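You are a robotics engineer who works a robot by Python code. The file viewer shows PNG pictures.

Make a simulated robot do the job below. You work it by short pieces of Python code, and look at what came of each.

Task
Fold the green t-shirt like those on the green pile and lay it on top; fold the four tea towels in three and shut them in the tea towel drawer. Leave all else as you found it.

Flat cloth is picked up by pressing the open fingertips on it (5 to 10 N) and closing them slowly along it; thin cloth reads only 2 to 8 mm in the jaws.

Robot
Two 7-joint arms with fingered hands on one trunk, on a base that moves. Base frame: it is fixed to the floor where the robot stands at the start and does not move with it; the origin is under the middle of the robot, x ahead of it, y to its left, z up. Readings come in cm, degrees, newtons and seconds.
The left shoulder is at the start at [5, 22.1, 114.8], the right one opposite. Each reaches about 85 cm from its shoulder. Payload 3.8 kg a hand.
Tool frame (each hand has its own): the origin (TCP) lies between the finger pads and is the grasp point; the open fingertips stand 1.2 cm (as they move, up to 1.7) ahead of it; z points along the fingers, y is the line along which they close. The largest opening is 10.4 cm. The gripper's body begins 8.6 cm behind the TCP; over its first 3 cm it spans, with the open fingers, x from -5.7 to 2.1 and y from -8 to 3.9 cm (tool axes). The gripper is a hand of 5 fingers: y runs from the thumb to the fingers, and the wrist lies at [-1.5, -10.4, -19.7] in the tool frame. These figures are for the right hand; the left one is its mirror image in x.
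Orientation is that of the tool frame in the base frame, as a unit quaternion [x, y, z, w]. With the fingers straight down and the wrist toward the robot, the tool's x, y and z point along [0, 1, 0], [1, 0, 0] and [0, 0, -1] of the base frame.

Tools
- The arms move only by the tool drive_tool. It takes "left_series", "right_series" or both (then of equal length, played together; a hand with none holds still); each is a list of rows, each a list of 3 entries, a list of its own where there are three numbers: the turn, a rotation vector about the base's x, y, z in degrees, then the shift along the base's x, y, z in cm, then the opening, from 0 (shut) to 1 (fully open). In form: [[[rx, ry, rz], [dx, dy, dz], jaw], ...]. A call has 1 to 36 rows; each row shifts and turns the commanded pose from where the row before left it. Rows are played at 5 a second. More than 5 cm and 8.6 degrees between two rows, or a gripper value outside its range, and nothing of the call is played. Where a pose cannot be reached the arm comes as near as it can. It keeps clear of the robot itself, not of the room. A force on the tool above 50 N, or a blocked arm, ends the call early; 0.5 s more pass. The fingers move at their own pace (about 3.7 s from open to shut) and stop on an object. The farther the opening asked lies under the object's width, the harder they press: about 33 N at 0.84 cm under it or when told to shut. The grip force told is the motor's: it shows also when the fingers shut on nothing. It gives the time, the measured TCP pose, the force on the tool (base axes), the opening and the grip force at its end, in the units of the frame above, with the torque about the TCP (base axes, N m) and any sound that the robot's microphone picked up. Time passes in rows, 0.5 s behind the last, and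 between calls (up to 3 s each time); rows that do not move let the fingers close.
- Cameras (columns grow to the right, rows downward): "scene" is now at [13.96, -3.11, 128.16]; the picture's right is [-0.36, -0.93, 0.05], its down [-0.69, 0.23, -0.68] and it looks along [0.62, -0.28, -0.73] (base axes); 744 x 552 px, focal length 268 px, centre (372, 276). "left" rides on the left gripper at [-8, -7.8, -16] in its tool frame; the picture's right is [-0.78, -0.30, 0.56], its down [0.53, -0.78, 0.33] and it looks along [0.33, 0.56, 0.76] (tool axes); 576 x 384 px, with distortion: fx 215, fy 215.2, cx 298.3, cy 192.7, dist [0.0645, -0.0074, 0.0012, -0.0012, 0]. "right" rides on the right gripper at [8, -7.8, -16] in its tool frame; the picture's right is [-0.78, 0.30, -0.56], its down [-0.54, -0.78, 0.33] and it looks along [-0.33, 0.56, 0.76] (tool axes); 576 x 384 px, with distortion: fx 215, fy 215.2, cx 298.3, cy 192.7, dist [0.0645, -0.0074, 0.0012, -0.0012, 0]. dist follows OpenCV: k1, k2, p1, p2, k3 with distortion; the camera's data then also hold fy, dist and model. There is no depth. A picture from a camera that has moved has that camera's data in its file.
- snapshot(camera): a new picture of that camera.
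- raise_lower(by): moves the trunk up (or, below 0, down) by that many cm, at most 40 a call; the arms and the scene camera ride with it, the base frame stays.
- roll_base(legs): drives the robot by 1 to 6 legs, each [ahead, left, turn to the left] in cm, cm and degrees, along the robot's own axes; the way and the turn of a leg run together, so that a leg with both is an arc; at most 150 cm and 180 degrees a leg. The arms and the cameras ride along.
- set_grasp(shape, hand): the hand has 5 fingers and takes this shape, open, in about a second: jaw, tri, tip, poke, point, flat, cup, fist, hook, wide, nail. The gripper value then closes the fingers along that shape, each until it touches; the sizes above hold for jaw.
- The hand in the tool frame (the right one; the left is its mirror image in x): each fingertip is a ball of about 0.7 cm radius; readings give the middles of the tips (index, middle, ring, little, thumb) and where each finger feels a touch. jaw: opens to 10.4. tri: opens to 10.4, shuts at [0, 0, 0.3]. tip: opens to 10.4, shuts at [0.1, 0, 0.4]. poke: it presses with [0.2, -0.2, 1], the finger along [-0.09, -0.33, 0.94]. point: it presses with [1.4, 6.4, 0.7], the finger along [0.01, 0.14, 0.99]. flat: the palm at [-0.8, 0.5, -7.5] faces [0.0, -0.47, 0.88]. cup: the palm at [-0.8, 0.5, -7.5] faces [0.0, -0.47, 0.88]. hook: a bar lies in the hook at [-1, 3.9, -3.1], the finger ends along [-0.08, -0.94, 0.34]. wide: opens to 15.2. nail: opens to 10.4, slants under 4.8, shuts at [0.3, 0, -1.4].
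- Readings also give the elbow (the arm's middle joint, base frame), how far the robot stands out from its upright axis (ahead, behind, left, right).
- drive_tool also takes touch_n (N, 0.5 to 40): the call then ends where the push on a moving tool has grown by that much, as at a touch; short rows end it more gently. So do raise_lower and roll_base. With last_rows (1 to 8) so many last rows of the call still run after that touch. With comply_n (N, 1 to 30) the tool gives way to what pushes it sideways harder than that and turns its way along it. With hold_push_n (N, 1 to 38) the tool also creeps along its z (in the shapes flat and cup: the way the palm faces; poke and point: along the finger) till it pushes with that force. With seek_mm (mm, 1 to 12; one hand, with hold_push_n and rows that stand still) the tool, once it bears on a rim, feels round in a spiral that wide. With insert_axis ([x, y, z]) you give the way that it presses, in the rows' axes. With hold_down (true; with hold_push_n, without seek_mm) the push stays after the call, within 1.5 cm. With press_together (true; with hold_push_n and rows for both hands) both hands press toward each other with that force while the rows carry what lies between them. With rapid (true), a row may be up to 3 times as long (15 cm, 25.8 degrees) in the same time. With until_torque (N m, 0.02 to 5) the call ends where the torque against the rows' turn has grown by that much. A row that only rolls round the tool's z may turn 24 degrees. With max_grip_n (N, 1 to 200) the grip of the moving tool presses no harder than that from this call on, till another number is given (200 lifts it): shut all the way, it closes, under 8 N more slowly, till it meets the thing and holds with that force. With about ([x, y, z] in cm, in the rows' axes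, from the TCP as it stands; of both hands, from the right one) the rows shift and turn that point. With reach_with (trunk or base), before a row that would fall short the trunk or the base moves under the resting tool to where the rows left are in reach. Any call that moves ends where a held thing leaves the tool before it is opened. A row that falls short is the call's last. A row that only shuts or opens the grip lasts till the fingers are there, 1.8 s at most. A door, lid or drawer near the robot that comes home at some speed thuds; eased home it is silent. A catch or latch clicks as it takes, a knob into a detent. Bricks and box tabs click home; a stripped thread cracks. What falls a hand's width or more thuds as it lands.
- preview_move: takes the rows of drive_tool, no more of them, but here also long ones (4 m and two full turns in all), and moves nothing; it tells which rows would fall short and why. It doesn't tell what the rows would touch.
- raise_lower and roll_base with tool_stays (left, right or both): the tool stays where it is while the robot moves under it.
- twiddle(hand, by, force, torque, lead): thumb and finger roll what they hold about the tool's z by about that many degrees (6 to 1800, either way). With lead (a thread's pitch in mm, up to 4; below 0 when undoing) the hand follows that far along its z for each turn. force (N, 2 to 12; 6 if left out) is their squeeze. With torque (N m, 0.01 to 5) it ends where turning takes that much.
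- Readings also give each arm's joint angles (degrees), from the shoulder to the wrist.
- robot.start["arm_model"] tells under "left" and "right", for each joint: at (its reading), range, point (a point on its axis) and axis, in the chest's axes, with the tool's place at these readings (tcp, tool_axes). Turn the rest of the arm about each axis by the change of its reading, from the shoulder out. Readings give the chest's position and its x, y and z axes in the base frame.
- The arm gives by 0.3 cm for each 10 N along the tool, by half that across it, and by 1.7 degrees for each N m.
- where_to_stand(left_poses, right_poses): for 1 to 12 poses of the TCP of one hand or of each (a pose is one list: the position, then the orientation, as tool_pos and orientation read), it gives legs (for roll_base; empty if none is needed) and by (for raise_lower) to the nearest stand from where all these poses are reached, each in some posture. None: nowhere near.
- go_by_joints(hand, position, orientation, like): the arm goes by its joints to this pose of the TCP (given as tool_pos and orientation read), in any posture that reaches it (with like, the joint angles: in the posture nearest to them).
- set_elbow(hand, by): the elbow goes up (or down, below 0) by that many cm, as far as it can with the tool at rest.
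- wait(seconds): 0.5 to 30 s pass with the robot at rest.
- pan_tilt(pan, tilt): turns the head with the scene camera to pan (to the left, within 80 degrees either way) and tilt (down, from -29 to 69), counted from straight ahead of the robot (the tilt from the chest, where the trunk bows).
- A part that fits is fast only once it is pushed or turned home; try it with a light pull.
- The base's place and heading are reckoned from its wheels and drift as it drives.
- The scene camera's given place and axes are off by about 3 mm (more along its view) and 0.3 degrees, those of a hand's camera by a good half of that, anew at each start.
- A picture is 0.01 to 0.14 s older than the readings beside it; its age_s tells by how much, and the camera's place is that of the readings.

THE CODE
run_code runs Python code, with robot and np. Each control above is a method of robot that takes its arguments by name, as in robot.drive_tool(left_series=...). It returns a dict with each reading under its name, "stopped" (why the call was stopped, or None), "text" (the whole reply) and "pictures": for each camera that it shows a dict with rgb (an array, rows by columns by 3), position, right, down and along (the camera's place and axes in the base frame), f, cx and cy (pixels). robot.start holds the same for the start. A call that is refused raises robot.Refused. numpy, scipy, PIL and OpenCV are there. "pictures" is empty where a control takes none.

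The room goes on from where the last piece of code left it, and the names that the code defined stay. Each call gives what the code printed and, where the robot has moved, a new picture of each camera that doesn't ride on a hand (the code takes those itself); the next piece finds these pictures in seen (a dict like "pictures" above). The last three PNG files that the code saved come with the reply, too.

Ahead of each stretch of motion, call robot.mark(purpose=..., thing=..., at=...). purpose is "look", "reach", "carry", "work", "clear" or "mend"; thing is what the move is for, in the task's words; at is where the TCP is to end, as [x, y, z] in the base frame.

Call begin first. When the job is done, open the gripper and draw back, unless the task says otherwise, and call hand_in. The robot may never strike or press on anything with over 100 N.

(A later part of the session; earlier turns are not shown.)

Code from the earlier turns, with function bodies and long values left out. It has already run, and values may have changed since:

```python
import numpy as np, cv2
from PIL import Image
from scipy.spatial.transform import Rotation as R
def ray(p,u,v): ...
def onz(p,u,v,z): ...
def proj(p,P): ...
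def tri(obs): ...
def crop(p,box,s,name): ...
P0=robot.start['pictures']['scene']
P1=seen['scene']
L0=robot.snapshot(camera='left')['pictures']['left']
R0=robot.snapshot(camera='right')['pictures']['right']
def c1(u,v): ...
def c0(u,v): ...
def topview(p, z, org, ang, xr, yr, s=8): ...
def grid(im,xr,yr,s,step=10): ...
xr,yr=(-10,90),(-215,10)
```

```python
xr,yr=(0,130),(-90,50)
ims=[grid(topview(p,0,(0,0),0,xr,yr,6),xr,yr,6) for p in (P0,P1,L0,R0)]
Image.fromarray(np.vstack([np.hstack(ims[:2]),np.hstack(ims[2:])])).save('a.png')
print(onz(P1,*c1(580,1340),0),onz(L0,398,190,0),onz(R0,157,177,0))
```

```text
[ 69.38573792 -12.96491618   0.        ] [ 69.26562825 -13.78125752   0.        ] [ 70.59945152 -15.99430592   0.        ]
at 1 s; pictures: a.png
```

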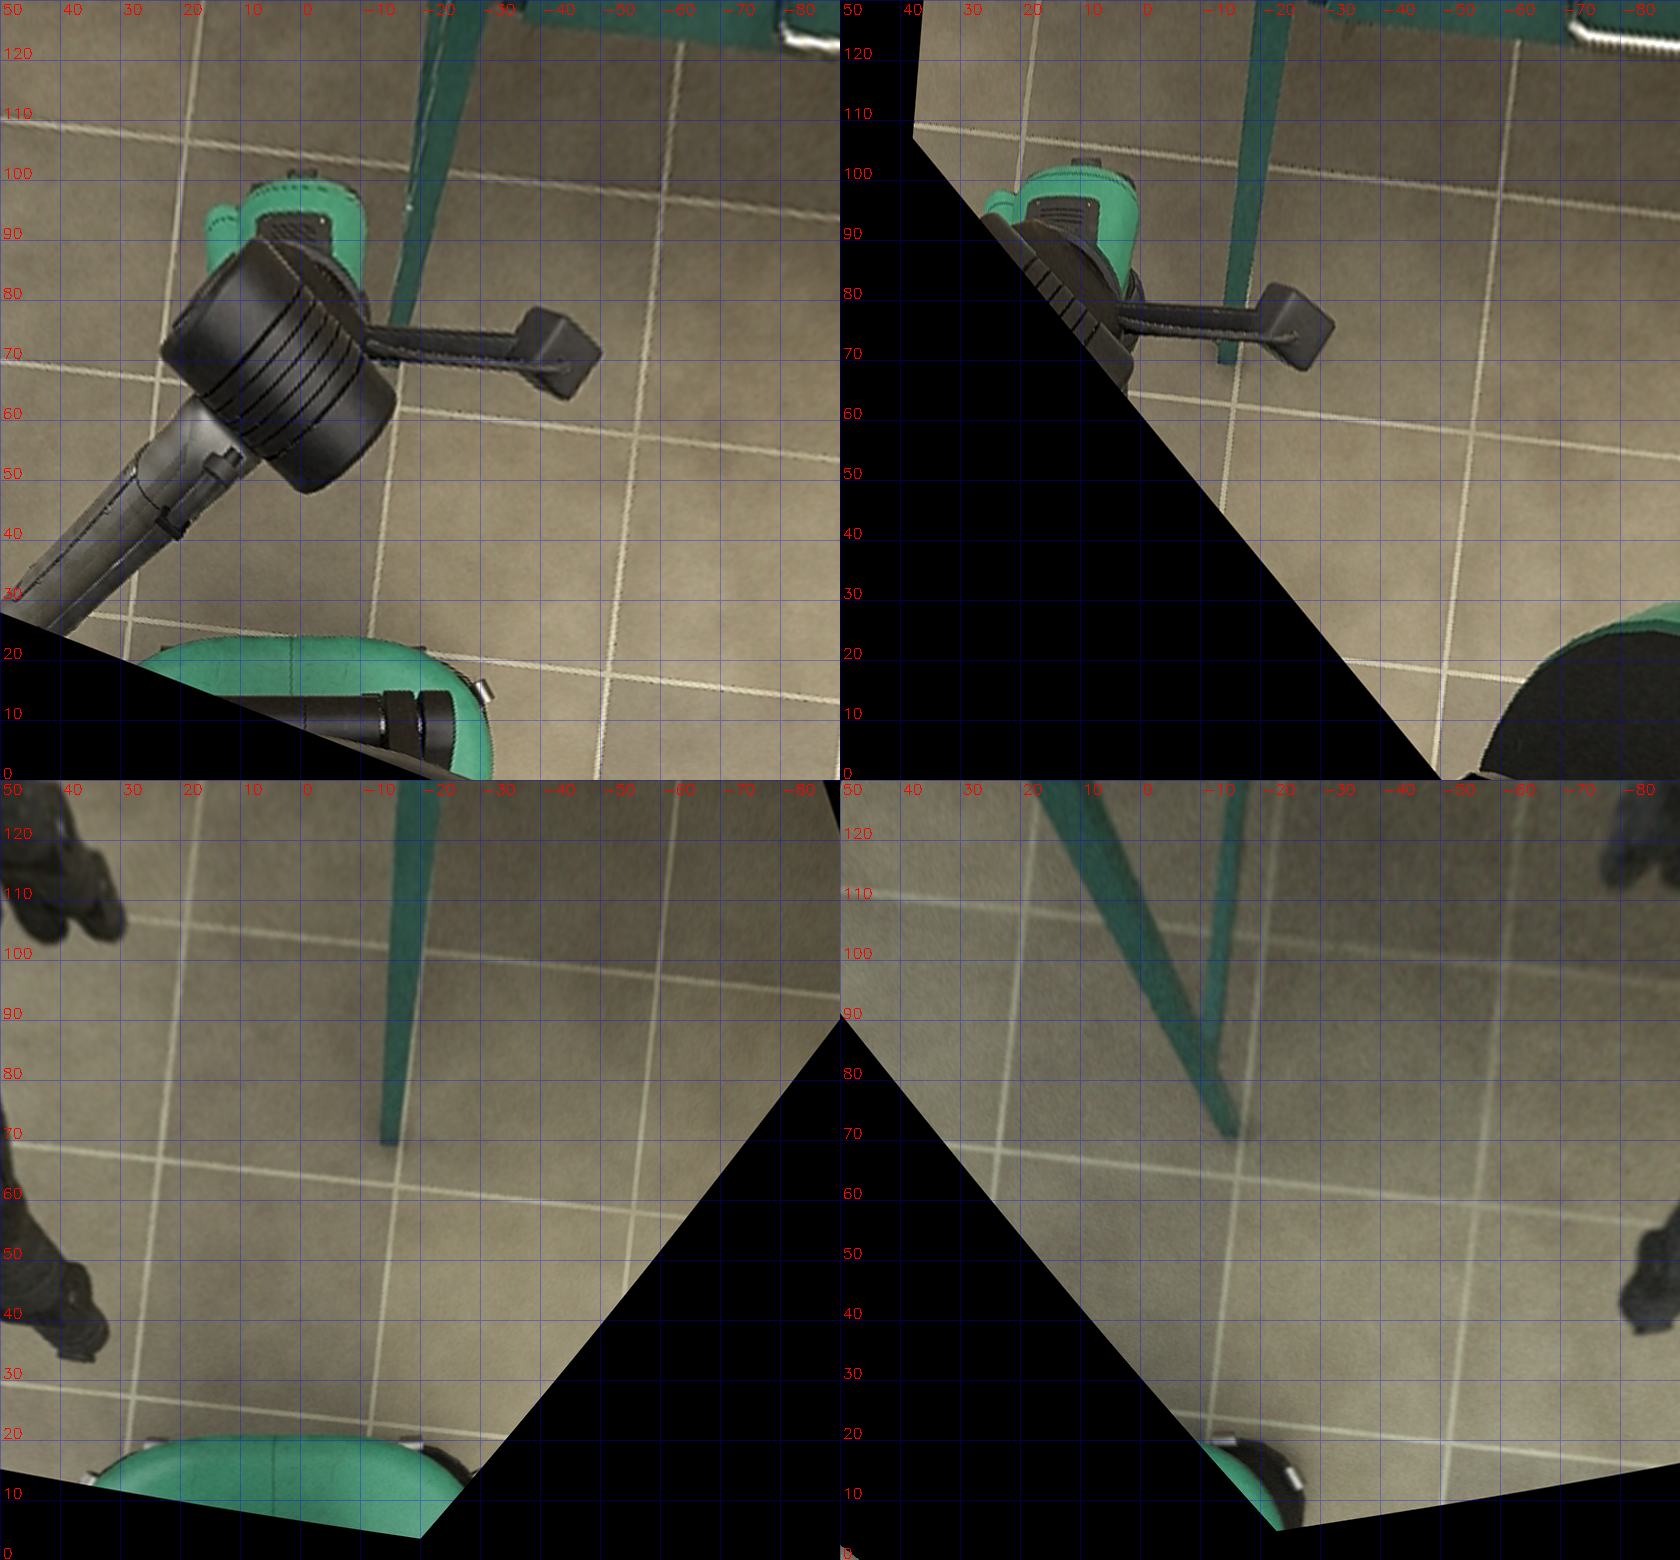

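```python
AM=robot.start['arm_model']
def fk(side,q):
    m=AM[side]; d=np.radians(np.array(q)-np.array(m['at']))
    Rm=np.eye(3); t=np.zeros(3); pts=[]
    for i in range(7):
        ax=np.array(m['axis'][i]);ax=ax/np.linalg.norm(ax); p=np.array(m['point'][i])
        pts.append(Rm@p+t)
        Ri=R.from_rotvec(ax*d[i]).as_matrix()
        t=t+Rm@(p-Ri@p); Rm=Rm@Ri
    return Rm@np.array(m['tcp'])+t, Rm@np.array(m['tool_axes']).T, np.array(pts)
from scipy.optimize import least_squares
def ik(side,pos,Rt,q0,chest_p,chest_R,w=0.002):
    pos=chest_R.T@(np.array(pos)-chest_p); Rt=chest_R.T@Rt
    lo,hi=np.array(AM[side]['range']).T
    def f(q):
        p,Rm,_=fk(side,q)
        return np.r_[p-pos,R.from_matrix(Rm@Rt.T).as_rotvec()*30,w*(q-q0)]
    s=least_squares(f,np.clip(q0,lo+3,hi-3),bounds=(lo+2,hi-2))
    p,Rm,pts=fk(side,s.x)
    return s.x,np.linalg.norm(s.fun[:6]),(chest_R@pts.T).T+chest_p
cp=np.array(robot.start['chest position']); cR=np.array(robot.start['chest axes']).T
RD=np.array([[0,1,0],[1,0,0],[0,0,-1.]]).T
for side,sg in (('left',1),('right',-1)):
    for q0 in ([20,30,0,90,0,0,0],[20,50,-30,90,0,0,0],[0,80,-30,100,30,0,30]):
        for pos in ([38,sg*27,85],[55,sg*15,70],[60,sg*15,82]):
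            q,e,pts=ik(side,pos,RD,np.array(q0,float),cp,cR)
            print(side,pos,q.round(0),round(e,2),pts[3].round(0))
```

```text
left [38, 27, 85] [-10.  28.  11. 142.  25. -86.  16.] 0.45 [-0. 36. 90.]
left [55, 15, 70] [ 17.   4. -12.  93.  -3. -65.  14.] 0.0 [13. 23. 86.]
left [60, 15, 82] [ 33.   4. -13.  94.   2. -81.  13.] 0.0 [20. 24. 90.]
left [38, 27, 85] [-14.  43.   9. 142.  30. -80.  28.] 0.45 [-0. 42. 94.]
left [55, 15, 70] [ 23.  20. -28.  93.   6. -64.  31.] 0.0 [15. 31. 88.]
left [60, 15, 82] [ 39.  20. -28.  94.  15. -79.  28.] 0.0 [22. 31. 92.]
left [38, 27, 85] [ 13.  96. -30. 142.  37. -52.  72.] 0.45 [  7.  51. 117.]
left [55, 15, 70] [ 32.  31. -44.  93.  13. -62.  44.] 0.0 [18. 35. 92.]
left [60, 15, 82] [ 48.  32. -44.  94.  25. -74.  41.] 0.0 [23. 36. 96.]
right [38, -27, 85] [-11.  29.  10. 142.  25. -86.  17.] 0.45 [ -0. -37.  90.]
right [55, -15, 70] [ 17.   4. -12.  93.  -3. -65.  14.] 0.0 [ 13. -24.  86.]
right [60, -15, 82] [ 33.   4. -13.  94.   1. -81.  13.] 0.0 [ 20. -24.  90.]
right [38, -27, 85] [-14.  43.   9. 142.  30. -80.  28.] 0.45 [ -0. -42.  94.]
right [55, -15, 70] [ 23.  20. -28.  93.   6. -64.  31.] 0.0 [ 15. -31.  88.]
right [60, -15, 82] [ 39.  20. -28.  94.  15. -79.  28.] 0.0 [ 22. -31.  92.]
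right [38, -27, 85] [ 10.  97. -28. 142.  36. -52.  72.] 0.45 [  8. -51. 117.]
right [55, -15, 70] [ 32.  31. -44.  93.  13. -62.  44.] 0.0 [ 18. -35.  92.]
right [60, -15, 82] [ 48.  32. -44.  94.  25. -74.  41.] 0.0 [ 23. -36.  96.]
at 1 s; pictures: none, as the robot has not moved
```

```python
QD=[0.7071,0.7071,0,0]
q,e,pts=ik('right',[44,-28,90],RD,np.array([15,50,-30,125,30,-75,45.]),cp,cR);print(q.round(),e,pts[3])
LOG=[]
def keep(r):
    global S
    S=r; LOG.append({k:v for k,v in r.items() if k not in('pictures',)})
    return r
def brief(r=None):
    r=r or S
    print('t',r['time_s'],'stopped:',r['stopped'])
    for s in('left','right'):
        print(' ',s,r[s+'_tool_pos'],r[s+'_orientation'],'F',r[s+'_contact_force'],'w',r[s+'_width'],'g',r[s+'_grip_force'],'q',r[s+'_joint angles'],'elb',r[s+'_elbow'])
    print('  base',r['robot x, y, heading'],'chest',r['chest position'],r['chest axes'][0],'out',r['stands out'],'trunk',r['trunk travel left (down, up)'],'head',r['head pan, tilt'])
robot.mark(purpose='reach',thing='green t-shirt',at=[44,-28,110])
keep(robot.go_by_joints(hand='right',position=[44,-28,90],orientation=QD,like=q.tolist()))
keep(robot.go_by_joints(hand='left',position=[44,28,90],orientation=QD,like=q.tolist()))
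keep(robot.raise_lower(by=20));brief()
```

```text
[  7.  61.  -1. 134.  44. -79.  39.] 0.0009503220435197841 [  7.67055986 -47.68861359 100.62813768]
t 9.2 stopped: None
  left [44.03, 28.0, 109.79] [0.706, 0.708, 0.0, 0.001] F [0.2, -0.3, 0.0] w 10.37 g 0.2 q [9.7, 54.9, -9.3, 125.5, 40.6, -80.1, 34.1] elb [6.79, 45.71, 119.2]
  right [44.07, -28.0, 109.81] [0.707, 0.708, 0.001, 0.002] F [-0.2, 0.0, 0.1] w 10.37 g 0.0 q [9.7, 54.9, -9.2, 125.5, 40.6, -80.0, 33.8] elb [6.8, -45.71, 119.19]
  base [0.12, 0.2, -0.1] chest [-2.87, -0.0, 135.6] [1.0, 0.0, -0.0035] out [52.0, 32.0, 54.0, 54.0] trunk [-42.6, 3.0] head [-52.0, 28.0]
at 9 s; pictures: scene
```

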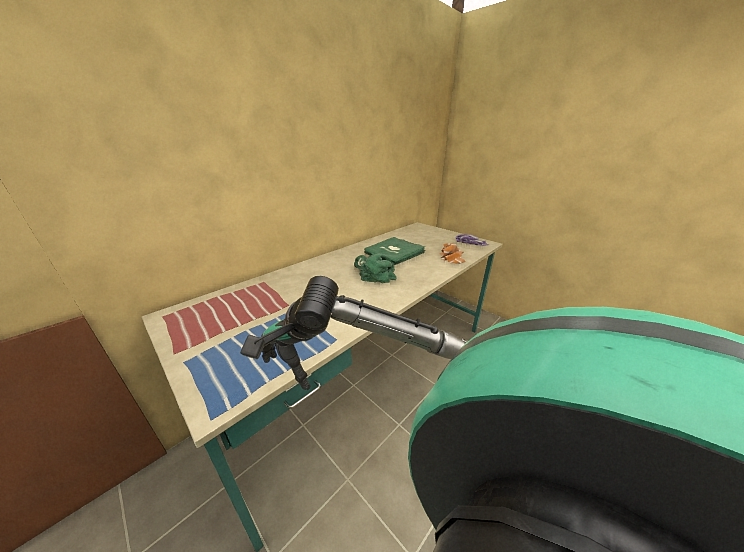

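```python
P2=seen['scene']
def snap(c): return robot.snapshot(camera=c)['pictures'][c]
L1=snap('left');R1=snap('right')
Image.fromarray(np.vstack([L1['rgb'],R1['rgb']])).resize((864,1152),Image.LANCZOS).save('b.png')
xr,yr=(-60,130),(-260,50)
ims=[grid(topview(p,0,(0,0),0,xr,yr,2.5),xr,yr,2.5,20) for p in (P1,P2,L1,R1)]
Image.fromarray(np.vstack([np.hstack(ims[:2]),np.hstack(ims[2:])])).save('a.png')
```

```text
at 9 s; pictures: b.png, a.png
```

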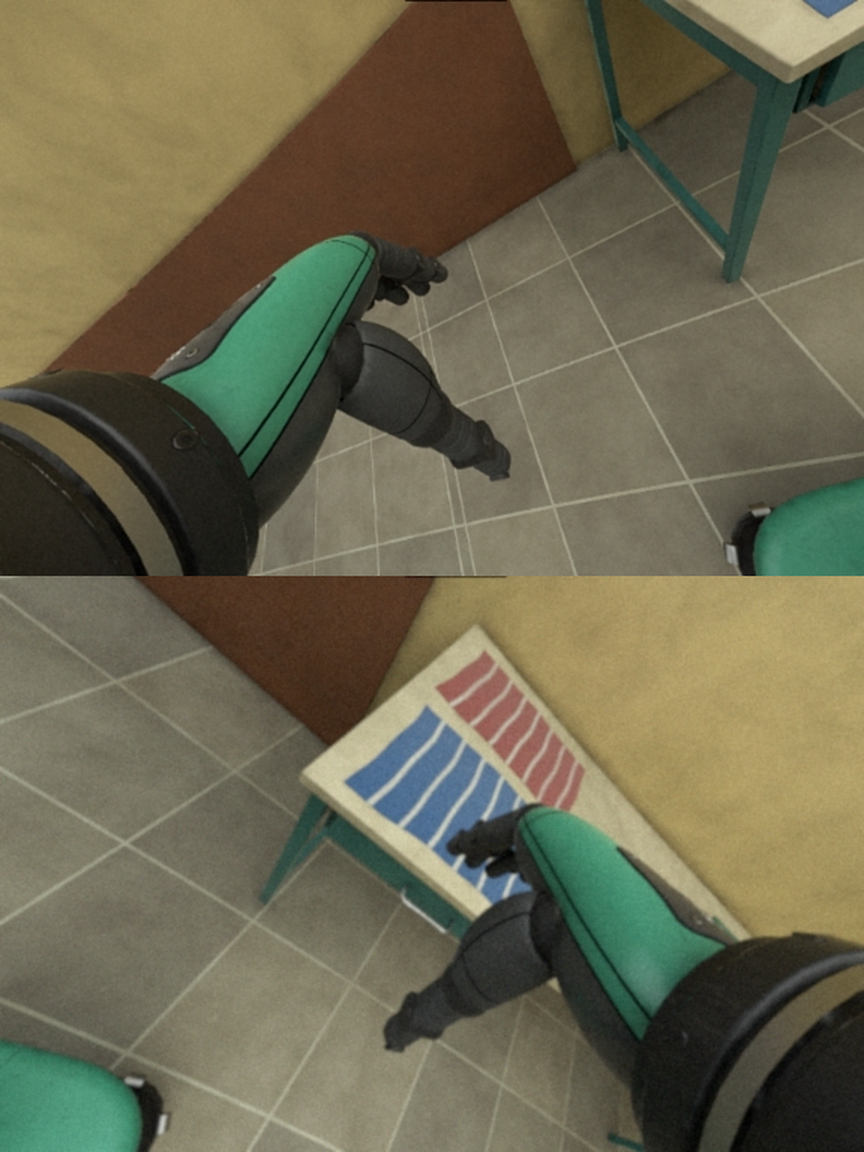

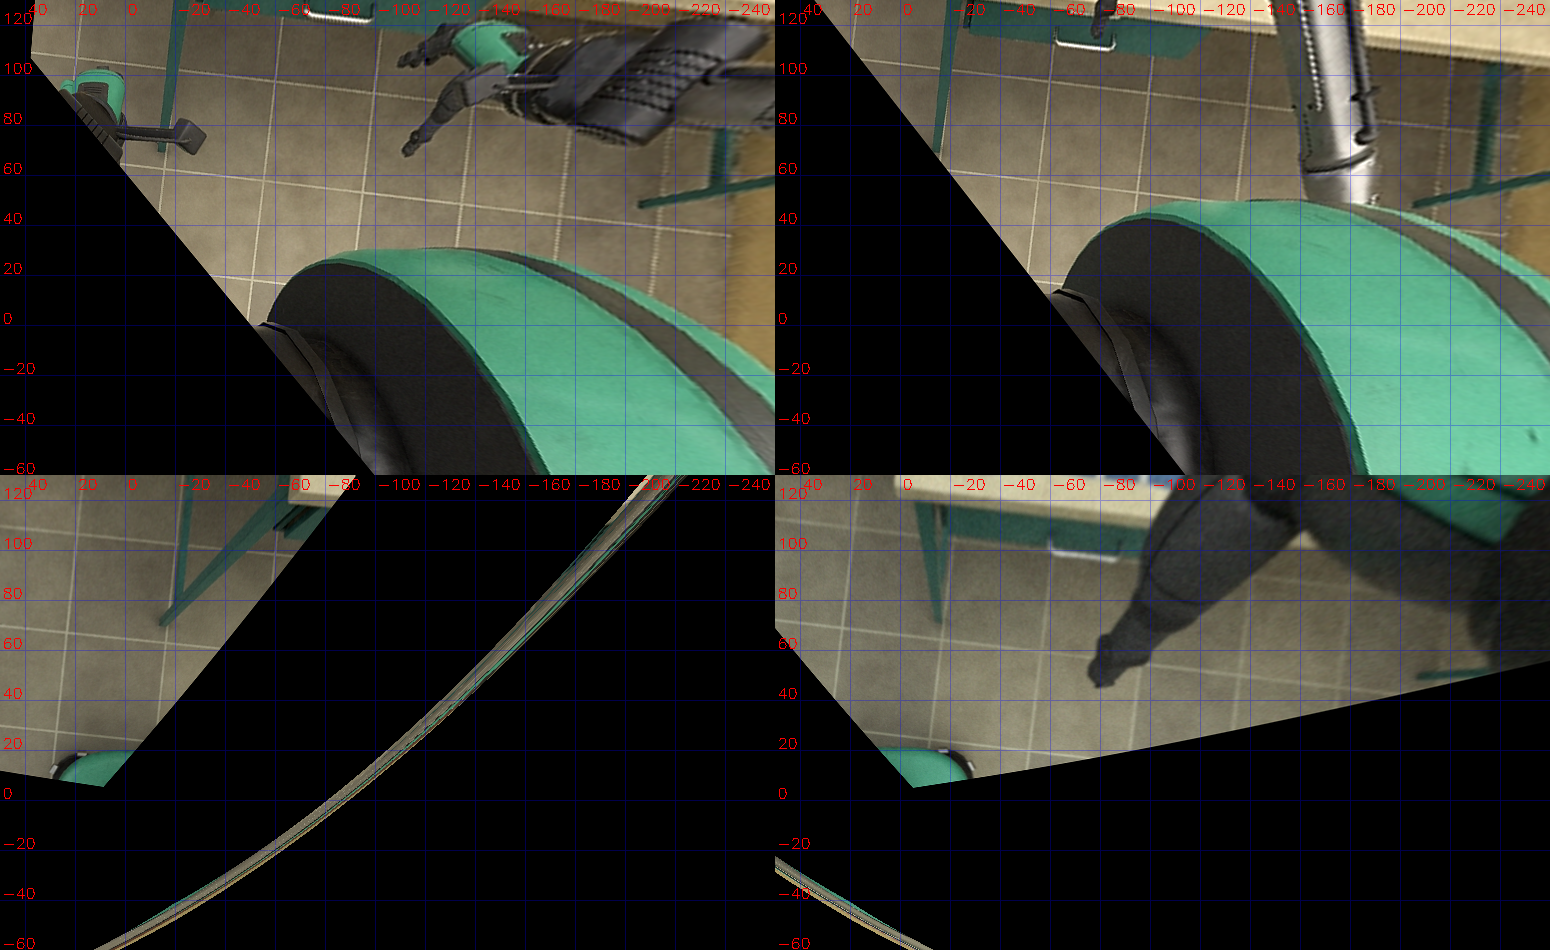

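```python
ORG=np.array([67.2,-11.9]); ANG=-7.2; ZT=81.0
def Rz(d): return R.from_euler('z',d,degrees=True).as_matrix()
def W(a,b,z=None):
    v=Rz(ANG)[:2,:2]@np.array([a,b])+ORG
    return v if z is None else np.r_[v,z]
def T(P):
    P=np.array(P,float); v=Rz(-ANG)[:2,:2]@(P[:2]-ORG)
    return np.r_[v,P[2:]]
def base_T():
    x,y,h=S['robot x, y, heading']; return np.r_[T([x,y]),h-ANG]
b0=base_T(); print(b0)
robot.mark(purpose='reach',thing='green t-shirt',at=W(12,-120,110).tolist())
keep(robot.pan_tilt(pan=0,tilt=52))
keep(robot.roll_base(legs=[[0,0,-b0[2]],[-31-b0[0],-92-b0[1],0]]));brief();print(base_T())
```

```text
[-68.06758629   3.59723458   7.1       ]
t 16.8 stopped: None
  left [71.66, -77.42, 109.95] [0.748, 0.663, 0.0, 0.002] F [-0.2, -0.2, -0.1] w 10.37 g 0.1 q [9.9, 55.0, -9.2, 125.6, 40.7, -80.3, 34.2] elb [37.01, -55.41, 119.2]
  right [64.8, -133.01, 110.01] [0.748, 0.663, 0.001, 0.003] F [0.2, 0.0, 0.2] w 10.37 g 0.0 q [9.8, 55.0, -9.1, 125.7, 40.7, -80.2, 33.9] elb [25.8, -146.2, 119.21]
  base [24.41, -99.87, -6.9] chest [21.66, -99.47, 135.6] [0.9925, -0.1225, -0.0028] out [52.0, 36.0, 54.0, 54.0] trunk [-42.5, 3.1] head [0.0, 52.0]
[-31.42702351 -92.63933934   0.3       ]
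at 17 s; pictures: scene
```

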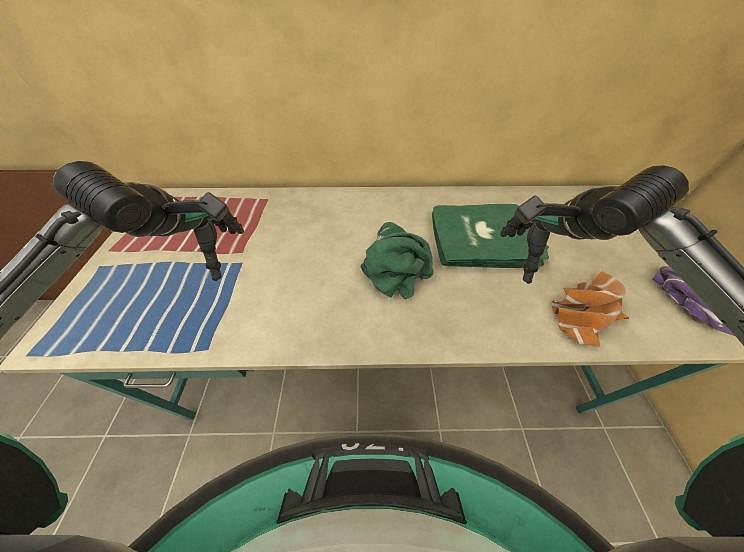

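```python
P3=seen['scene']
def avg(c,n=6):
    ps=[snap(c) for _ in range(n)]
    p=dict(ps[-1]); p['rgb']=np.mean([x['rgb'].astype(float) for x in ps],0).round().astype(np.uint8); return p
P3=avg('scene');L2=avg('left');R2=avg('right')
crop(P3,(350,190,560,310),8,'a.png')
Image.fromarray(np.vstack([L2['rgb'],R2['rgb']])).resize((1152,1536),Image.LANCZOS).save('b.png')
xr,yr=(-10,90),(-215,10)
Image.fromarray(np.vstack([grid(topview(p,ZT,ORG,ANG,xr,yr,7),xr,yr,7) for p in (P2,P3)])).save('c.png')
```

```text
at 17 s; pictures: a.png, b.png, c.png
```

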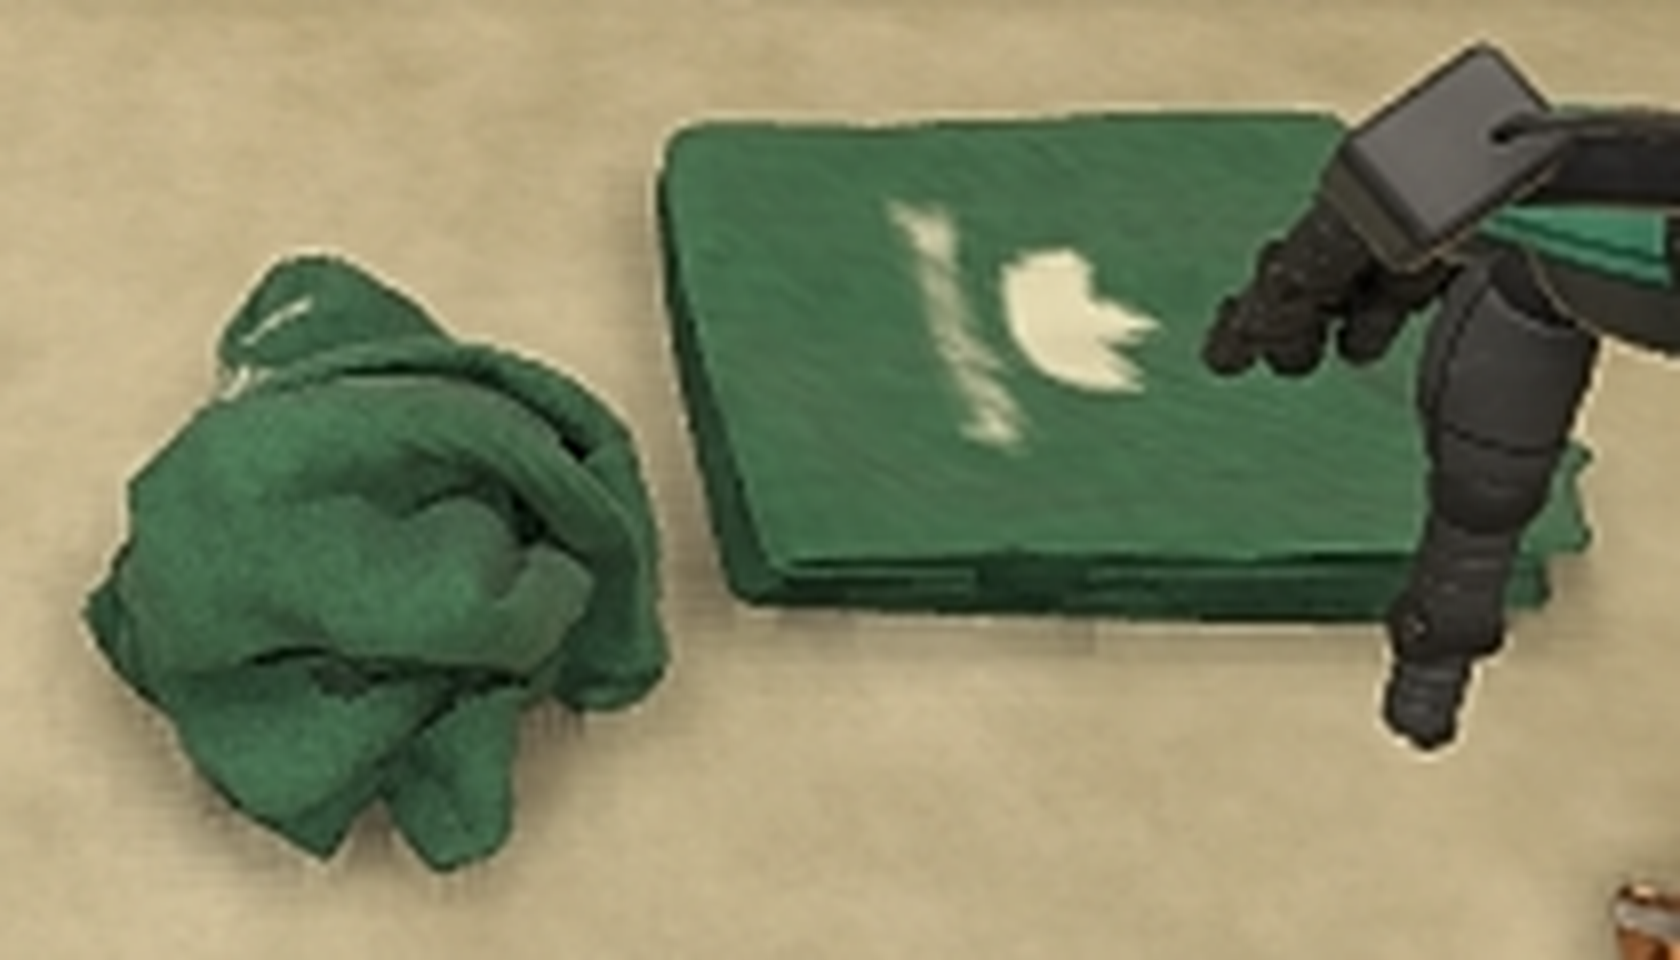

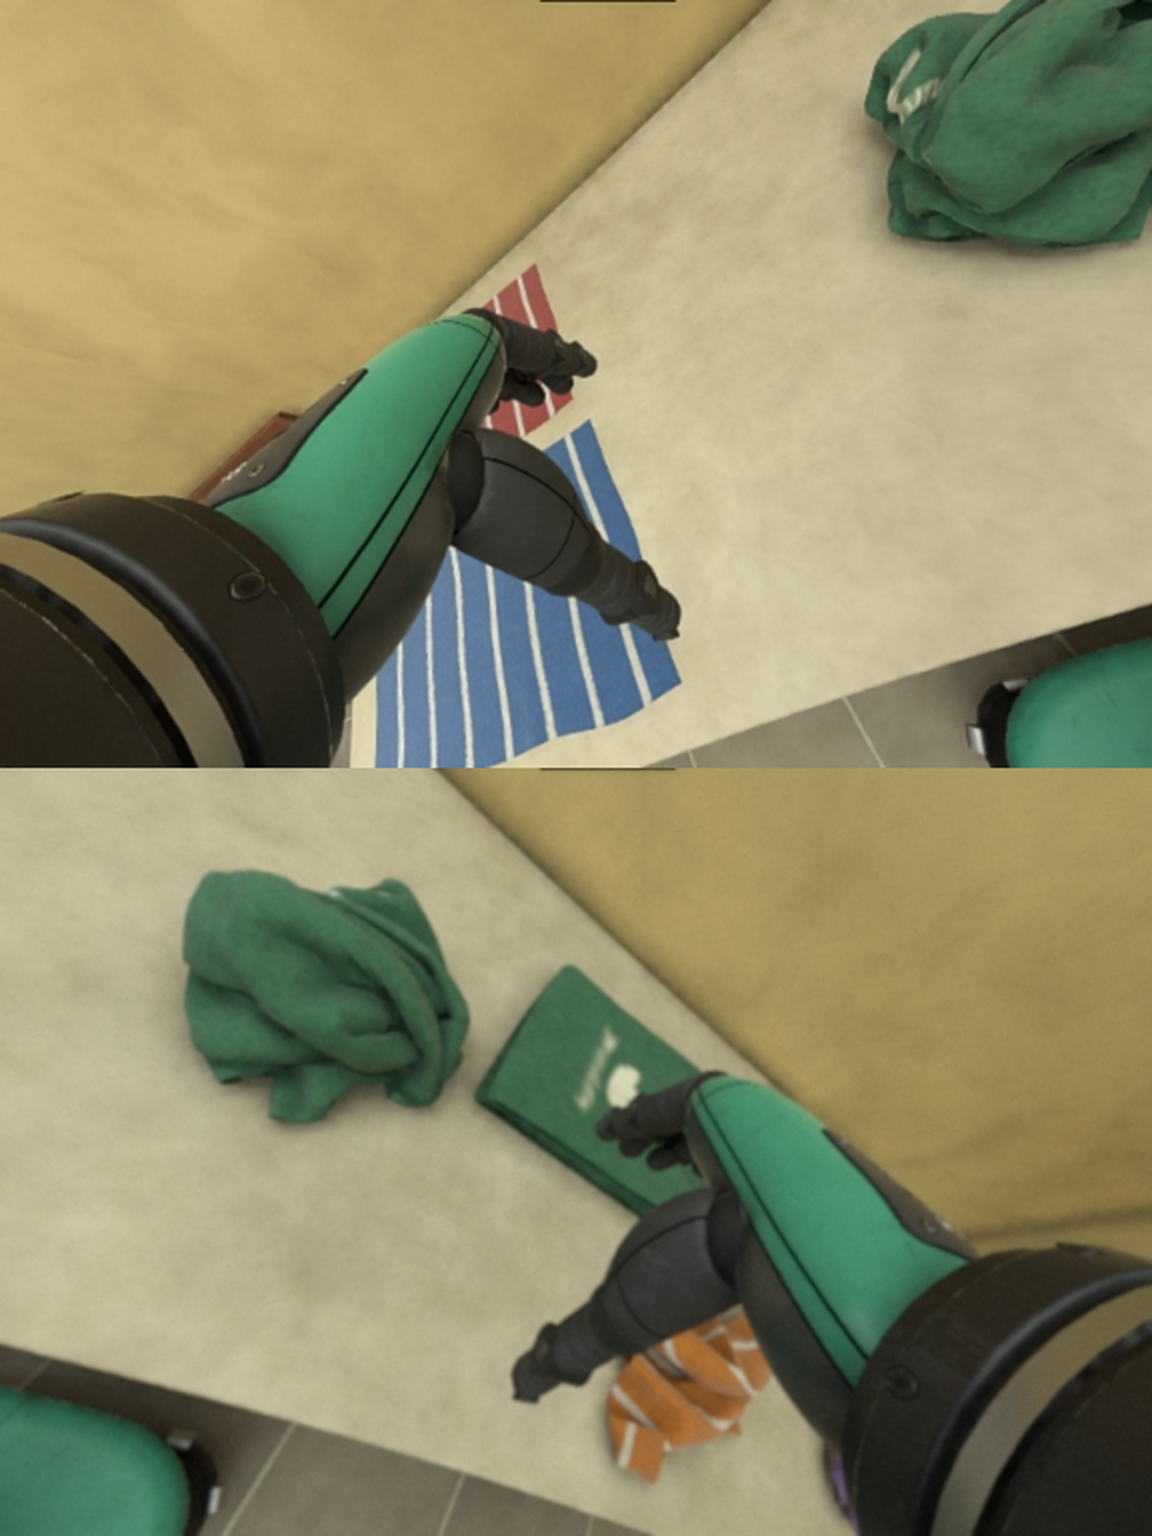

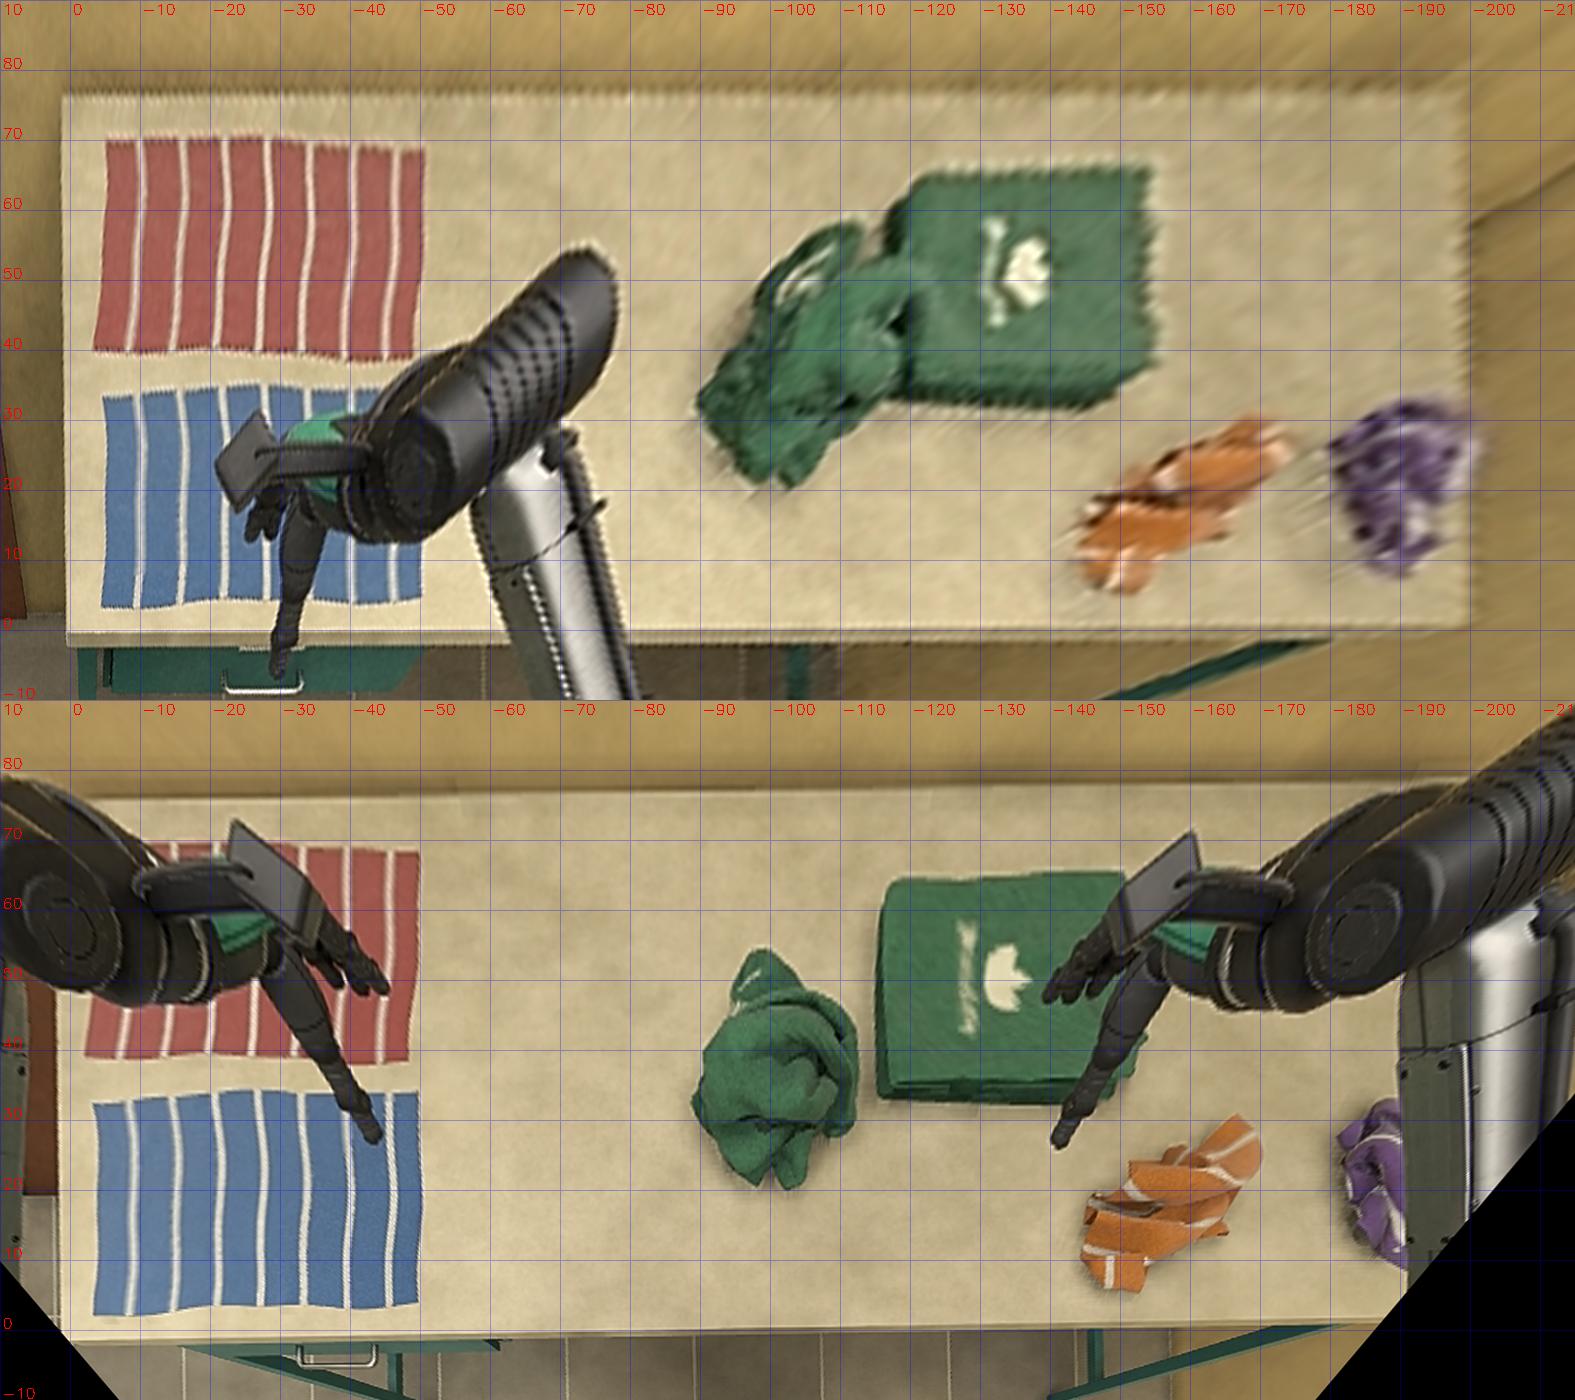

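```python
crop(L2,(420,0,576,135),7,'a.png'); crop(R2,(80,40,260,190),7,'b.png')
# table edges in the present picture
def edge_fit(p,a0,brange,z=None,sign=1,half=4):
    z=ZT if z is None else z
    s=10; xr=(a0-half,a0+half)
    im=topview(p,z,ORG,ANG,xr,brange,s).astype(float).mean(2)
    out=[]
    for j in range(0,im.shape[1]-20,20):
        c=im[:,j:j+20].mean(1); g=-np.gradient(c)*sign; i=np.argmax(g[3:-3])+3
        out.append((brange[1]-(j+10)/s,xr[1]-i/s,g[i]))
    return np.array(out)
e=edge_fit(P3,0,(-190,-5)); k=np.polyfit(e[:,0],e[:,1],1); print('front',k,np.std(e[:,1]-np.polyval(k,e[:,0])))
e=edge_fit(P3,77,(-150,-50),sign=-1); k2=np.polyfit(e[:,0],e[:,1],1); print('back',k2,np.std(e[:,1]-np.polyval(k2,e[:,0])))
def c3(u,v): return (350+u/8,190+v/8)
for nm,ob in {'near corner':[(P3,*c3(328,858)),(L2,1143/2,237/2),(R2,222/2,(1082-768)/2)],
 'pile near left':[(P3,*c3(770,560)),(R2,478/2,(1098-768)/2)],
 'pile far left':[(P3,*c3(678,130)),(R2,570/2,(966-768)/2)],
 'blue near right':[(P3,210.5,349.5),(L2,681/2,683/2)],'blue far right':[(P3,242,262.5),(L2,590/2,420/2)]}.items():
    X,res=tri(ob); print(nm,T(X).round(1),np.round(res,2))
```

```text
front [-0.01554452 -1.62629656] 0.4307139622396824
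back [-1.57602041e-02  7.56193316e+01] 0.1295941667796319
near corner [ 20.7 -97.8  81.8] [0.58 0.08 0.66]
pile near left [  30.6 -114.9   87. ] [0.25 0.25]
pile far left [  58.3 -115.7   86. ] [0.44 0.44]
blue near right [  4.1 -50.1  81. ] [0.06 0.06]
blue far right [ 32.3 -50.9  83.2] [0.06 0.06]
at 17 s; pictures: a.png, b.png
```

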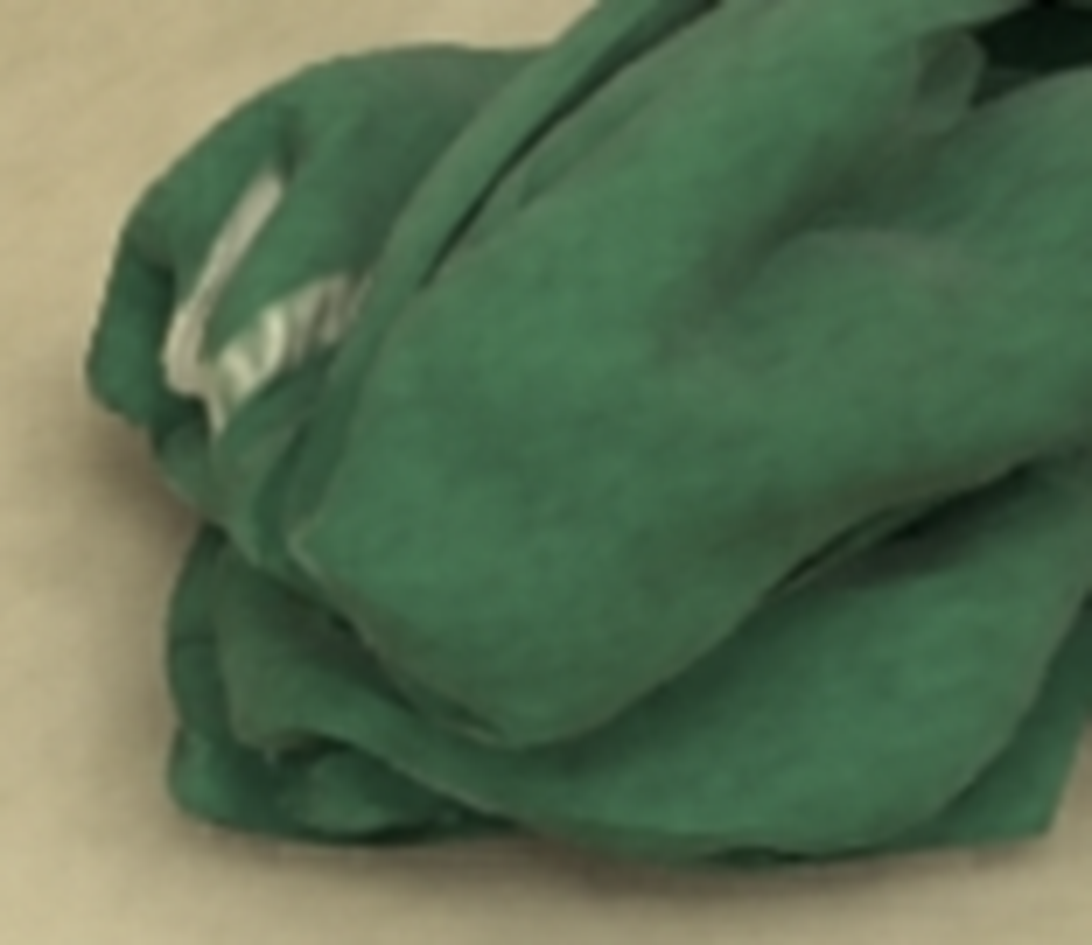

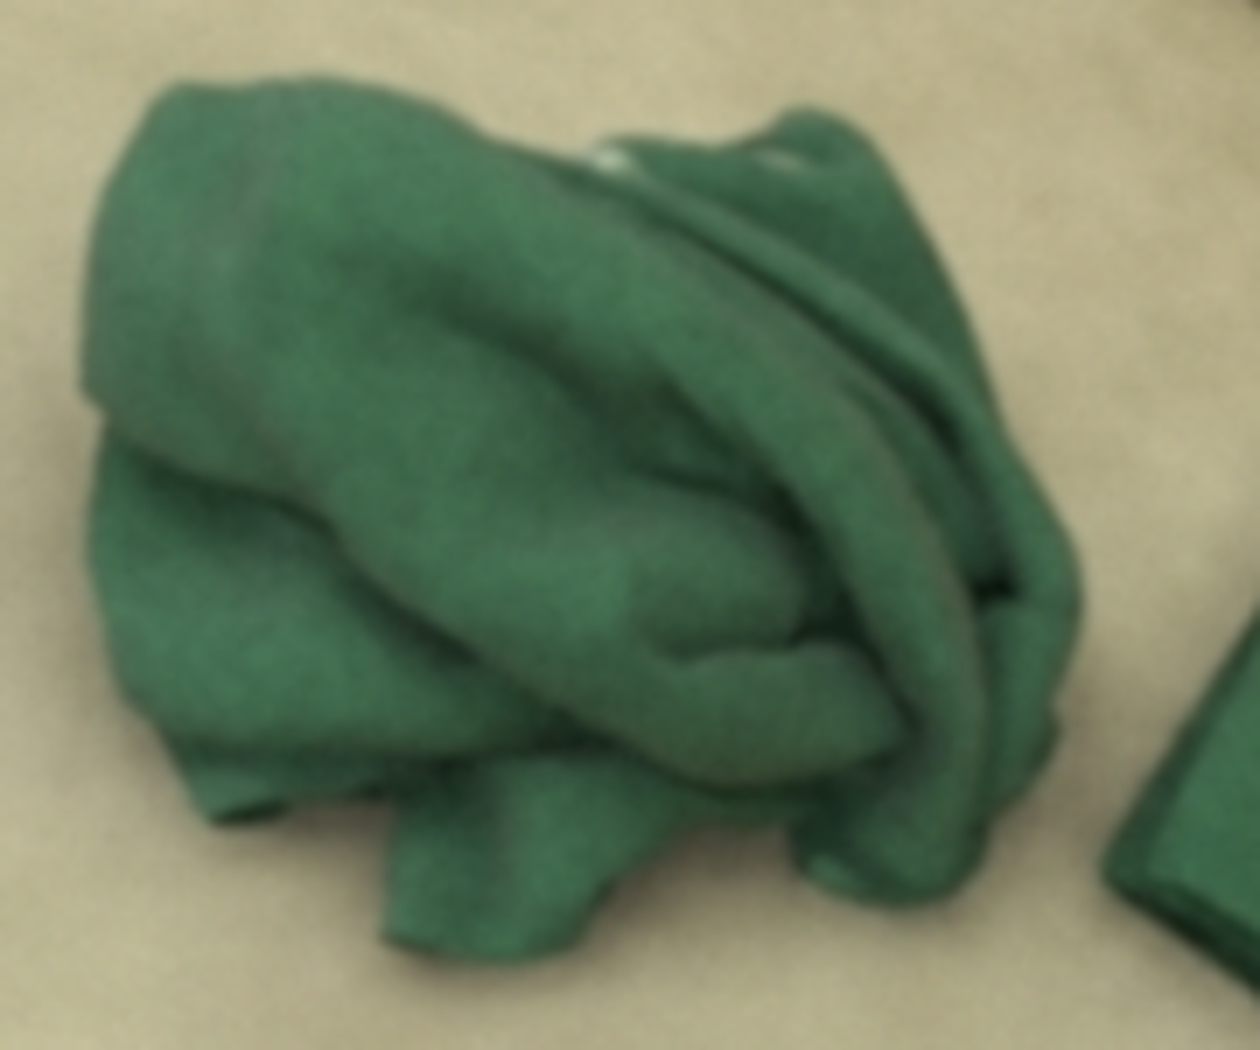

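```python
from scipy.interpolate import PchipInterpolator
from scipy.spatial.transform import Slerp
o=W(-1.2,1.3); ORG=o; ANG=-6.3
def O(yaw=0,pitch=0,roll=0):
    "tool axes in the table frame: fingers down; pitch>0 tips fingers away from me, roll>0 tips them to the left"
    return R.from_euler('y',-pitch,degrees=True).as_matrix()@R.from_euler('x',roll,degrees=True).as_matrix()@Rz(yaw)@RD
def cur(s):
    return T(S[s+'_tool_pos']), Rz(-ANG)@R.from_quat(S[s+'_orientation']).as_matrix()
JAW={'left':1.0,'right':1.0}
def plan(steps,v=3.5,w=7.0):
    "steps: dicts with l / r = (pos, axes, jaw), any of them None to keep; n or v optional"
    sides=[s for s in('left','right') if any(s[0] in st for st in steps)]
    K={s:[(*cur(s),JAW[s])] for s in sides}; ns=[]
    for st in steps:
        n=1
        for s in sides:
            p0,R0_,j0=K[s][-1]; g=st.get(s[0],(None,None,None))
            p=p0 if g[0] is None else np.array(g[0],float); Rm=R0_ if g[1] is None else g[1]; j=j0 if g[2] is None else g[2]
            K[s].append((p,Rm,j))
            n=max(n,np.linalg.norm(p-p0)/st.get('v',v),np.degrees(R.from_matrix(Rm@R0_.T).magnitude())/w)
        ns.append(max(int(np.ceil(n-1e-6)),st.get('n',1)))
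    while True:
        t=np.r_[0,np.cumsum(ns)]; tt=np.arange(t[-1]+1); out={}; bad=set()
        for s in sides:
            Pk=np.array([k[0] for k in K[s]])
            P=PchipInterpolator(t,Pk)(tt) if len(t)>2 else Pk[0]+(Pk[1]-Pk[0])*(tt/t[-1])[:,None]
            Rs=Slerp(t,R.from_matrix([Rz(ANG)@k[1] for k in K[s]]))(tt)
            rows=[]
            for i in range(1,len(tt)):
                seg=np.searchsorted(t,i)
                d=Rz(ANG)@(P[i]-P[i-1]); rv=np.degrees((Rs[i]*Rs[i-1].inv()).as_rotvec())
                if np.linalg.norm(d)>4.9: bad.add(seg-1)
                rows.append([rv.round(3).tolist(),d.round(3).tolist(),float(K[s][seg][2])])
            out[s+'_series']=rows
        if not bad: return out
        for b in bad: ns[b]+=1
def pv(steps,**k):
    o=plan(steps,**k); n=len(next(iter(o.values())))
    if n>36:
        m=int(np.ceil(n/36)); o2={}
        for key,rows in o.items():
            o2[key]=[]
            for i in range(0,n,m):
                rr=R.identity(); d=np.zeros(3)
                for x in rows[i:i+m]: rr=R.from_rotvec(x[0],degrees=True)*rr; d+=x[1]
                o2[key].append([rr.as_rotvec(degrees=True).tolist(),d.tolist(),x[2]])
        o=o2
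    t=robot.preview_move(**o)['text']; print(n,'rows:',t[:900]); return t
def go(steps,v=3.5,w=7.0,**kw):
    o=plan(steps,v,w); n=len(next(iter(o.values())))
    for i in range(0,n,36):
        r=keep(robot.drive_tool(**{k:x[i:i+36] for k,x in o.items()},**kw))
        for k,x in o.items(): JAW[k[:-7]]=x[i:i+36][-1][2]
        if r['stopped']: print('STOPPED',r['stopped']); break
    return r
def st():
    print('t',S['time_s'],'stopped:',S['stopped'],'base',base_T().round(1),'chest',T(S['chest position']).round(1),'pitch',round(np.degrees(np.arcsin(-S['chest axes'][0][2])),1),'trunk',S['trunk travel left (down, up)'])
    for s in('left','right'):
        p,Rm=cur(s)
        print(' ',s,p.round(1),'y',Rm[:,1].round(2),'z',Rm[:,2].round(2),'F',(Rz(-ANG)@S[s+'_contact_force']).round(1),'w',S[s+'_width'],'g',S[s+'_grip_force'],'q',np.round(S[s+'_joint angles']).astype(int).tolist(),'elb',T(S[s+'_elbow']).round())
    ex=[k for k in S if k not in robot.start and k!='pictures']
    for k in ex: print('  ',k,S[k])
def mark(purpose,thing,p): robot.mark(purpose=purpose,thing=thing,at=W(*p).round(1).tolist())
def roll_to(a,b,h=0,**kw):
    b0=base_T(); d=Rz(-b0[2])[:2,:2]@(np.array([a,b])-b0[:2]); th=np.radians(h-b0[2])
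    if abs(th)>1e-3:
        V=np.array([[np.sin(th),-(1-np.cos(th))],[1-np.cos(th),np.sin(th)]])/th; d=np.linalg.solve(V,d)
    return keep(robot.roll_base(legs=[[float(d[0]),float(d[1]),float(h-b0[2])]],**kw))
st()
mark('reach','green t-shirt',(31,-88,103))
roll_to(-23,-88)
pv([dict(l=((31,-88,103),O(-30),0.7))])
go([dict(l=((31,-88,103),O(-30),0.7))]);st()
L3=avg('left');P4=avg('scene');R3=avg('right')
Image.fromarray(L3['rgb']).resize((1728,1152),Image.LANCZOS).save('a.png')
```

```text
t 16.8 stopped: None base [-31.7 -93.5  -0.6] chest [-34.5 -93.4 135.6] pitch 0.2 trunk [-42.5, 3.1]
  left [ 12.8 -66.  110. ] y [ 1.   -0.01  0.  ] z [ 0. -0. -1.] F [-0.2 -0.2 -0.1] w 10.37 g 0.1 q [10, 55, -9, 126, 41, -80, 34] elb [-24. -48. 119.]
  right [  12.1 -122.   110. ] y [ 1.   -0.01  0.01] z [ 0.01 -0.   -1.  ] F [0.2 0.  0.2] w 10.37 g 0.0 q [10, 55, -9, 126, 41, -80, 34] elb [ -25. -139.  119.]
9 rows: every row is in reach
left fingertips at the last pose, as now bent (base frame): [[91.3, -105.4, 103.0], [92.4, -104.1, 102.9], [93.4, -102.8, 103.3], [94.1, -101.4, 105.2], [82.2, -98.0, 103.0]]
t 20.4 stopped: None base [-22.4 -87.9  -0.1] chest [-25.6 -88.1 135.6] pitch 0.2 trunk [-42.5, 3.1]
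  left [ 30.6 -88.3 103.2] y [ 0.87 -0.5  -0.  ] z [-0. -0. -1.] F [-0.1  0.1 -0.2] w 7.21 g 0.0 q [40, 16, -45, 90, 29, -72, 16] elb [ -1. -60. 115.]
  right [  21.3 -116.3  110. ] y [ 1. -0.  0.] z [ 0. -0. -1.] F [-0.1 -0.  -0.1] w 10.37 g 0.0 q [10, 55, -9, 126, 41, -80, 34] elb [ -16. -134.  119.]
   left joints allow a turn about the tool's z of [90.0, -120.0]
at 20 s; pictures: scene, a.png
```

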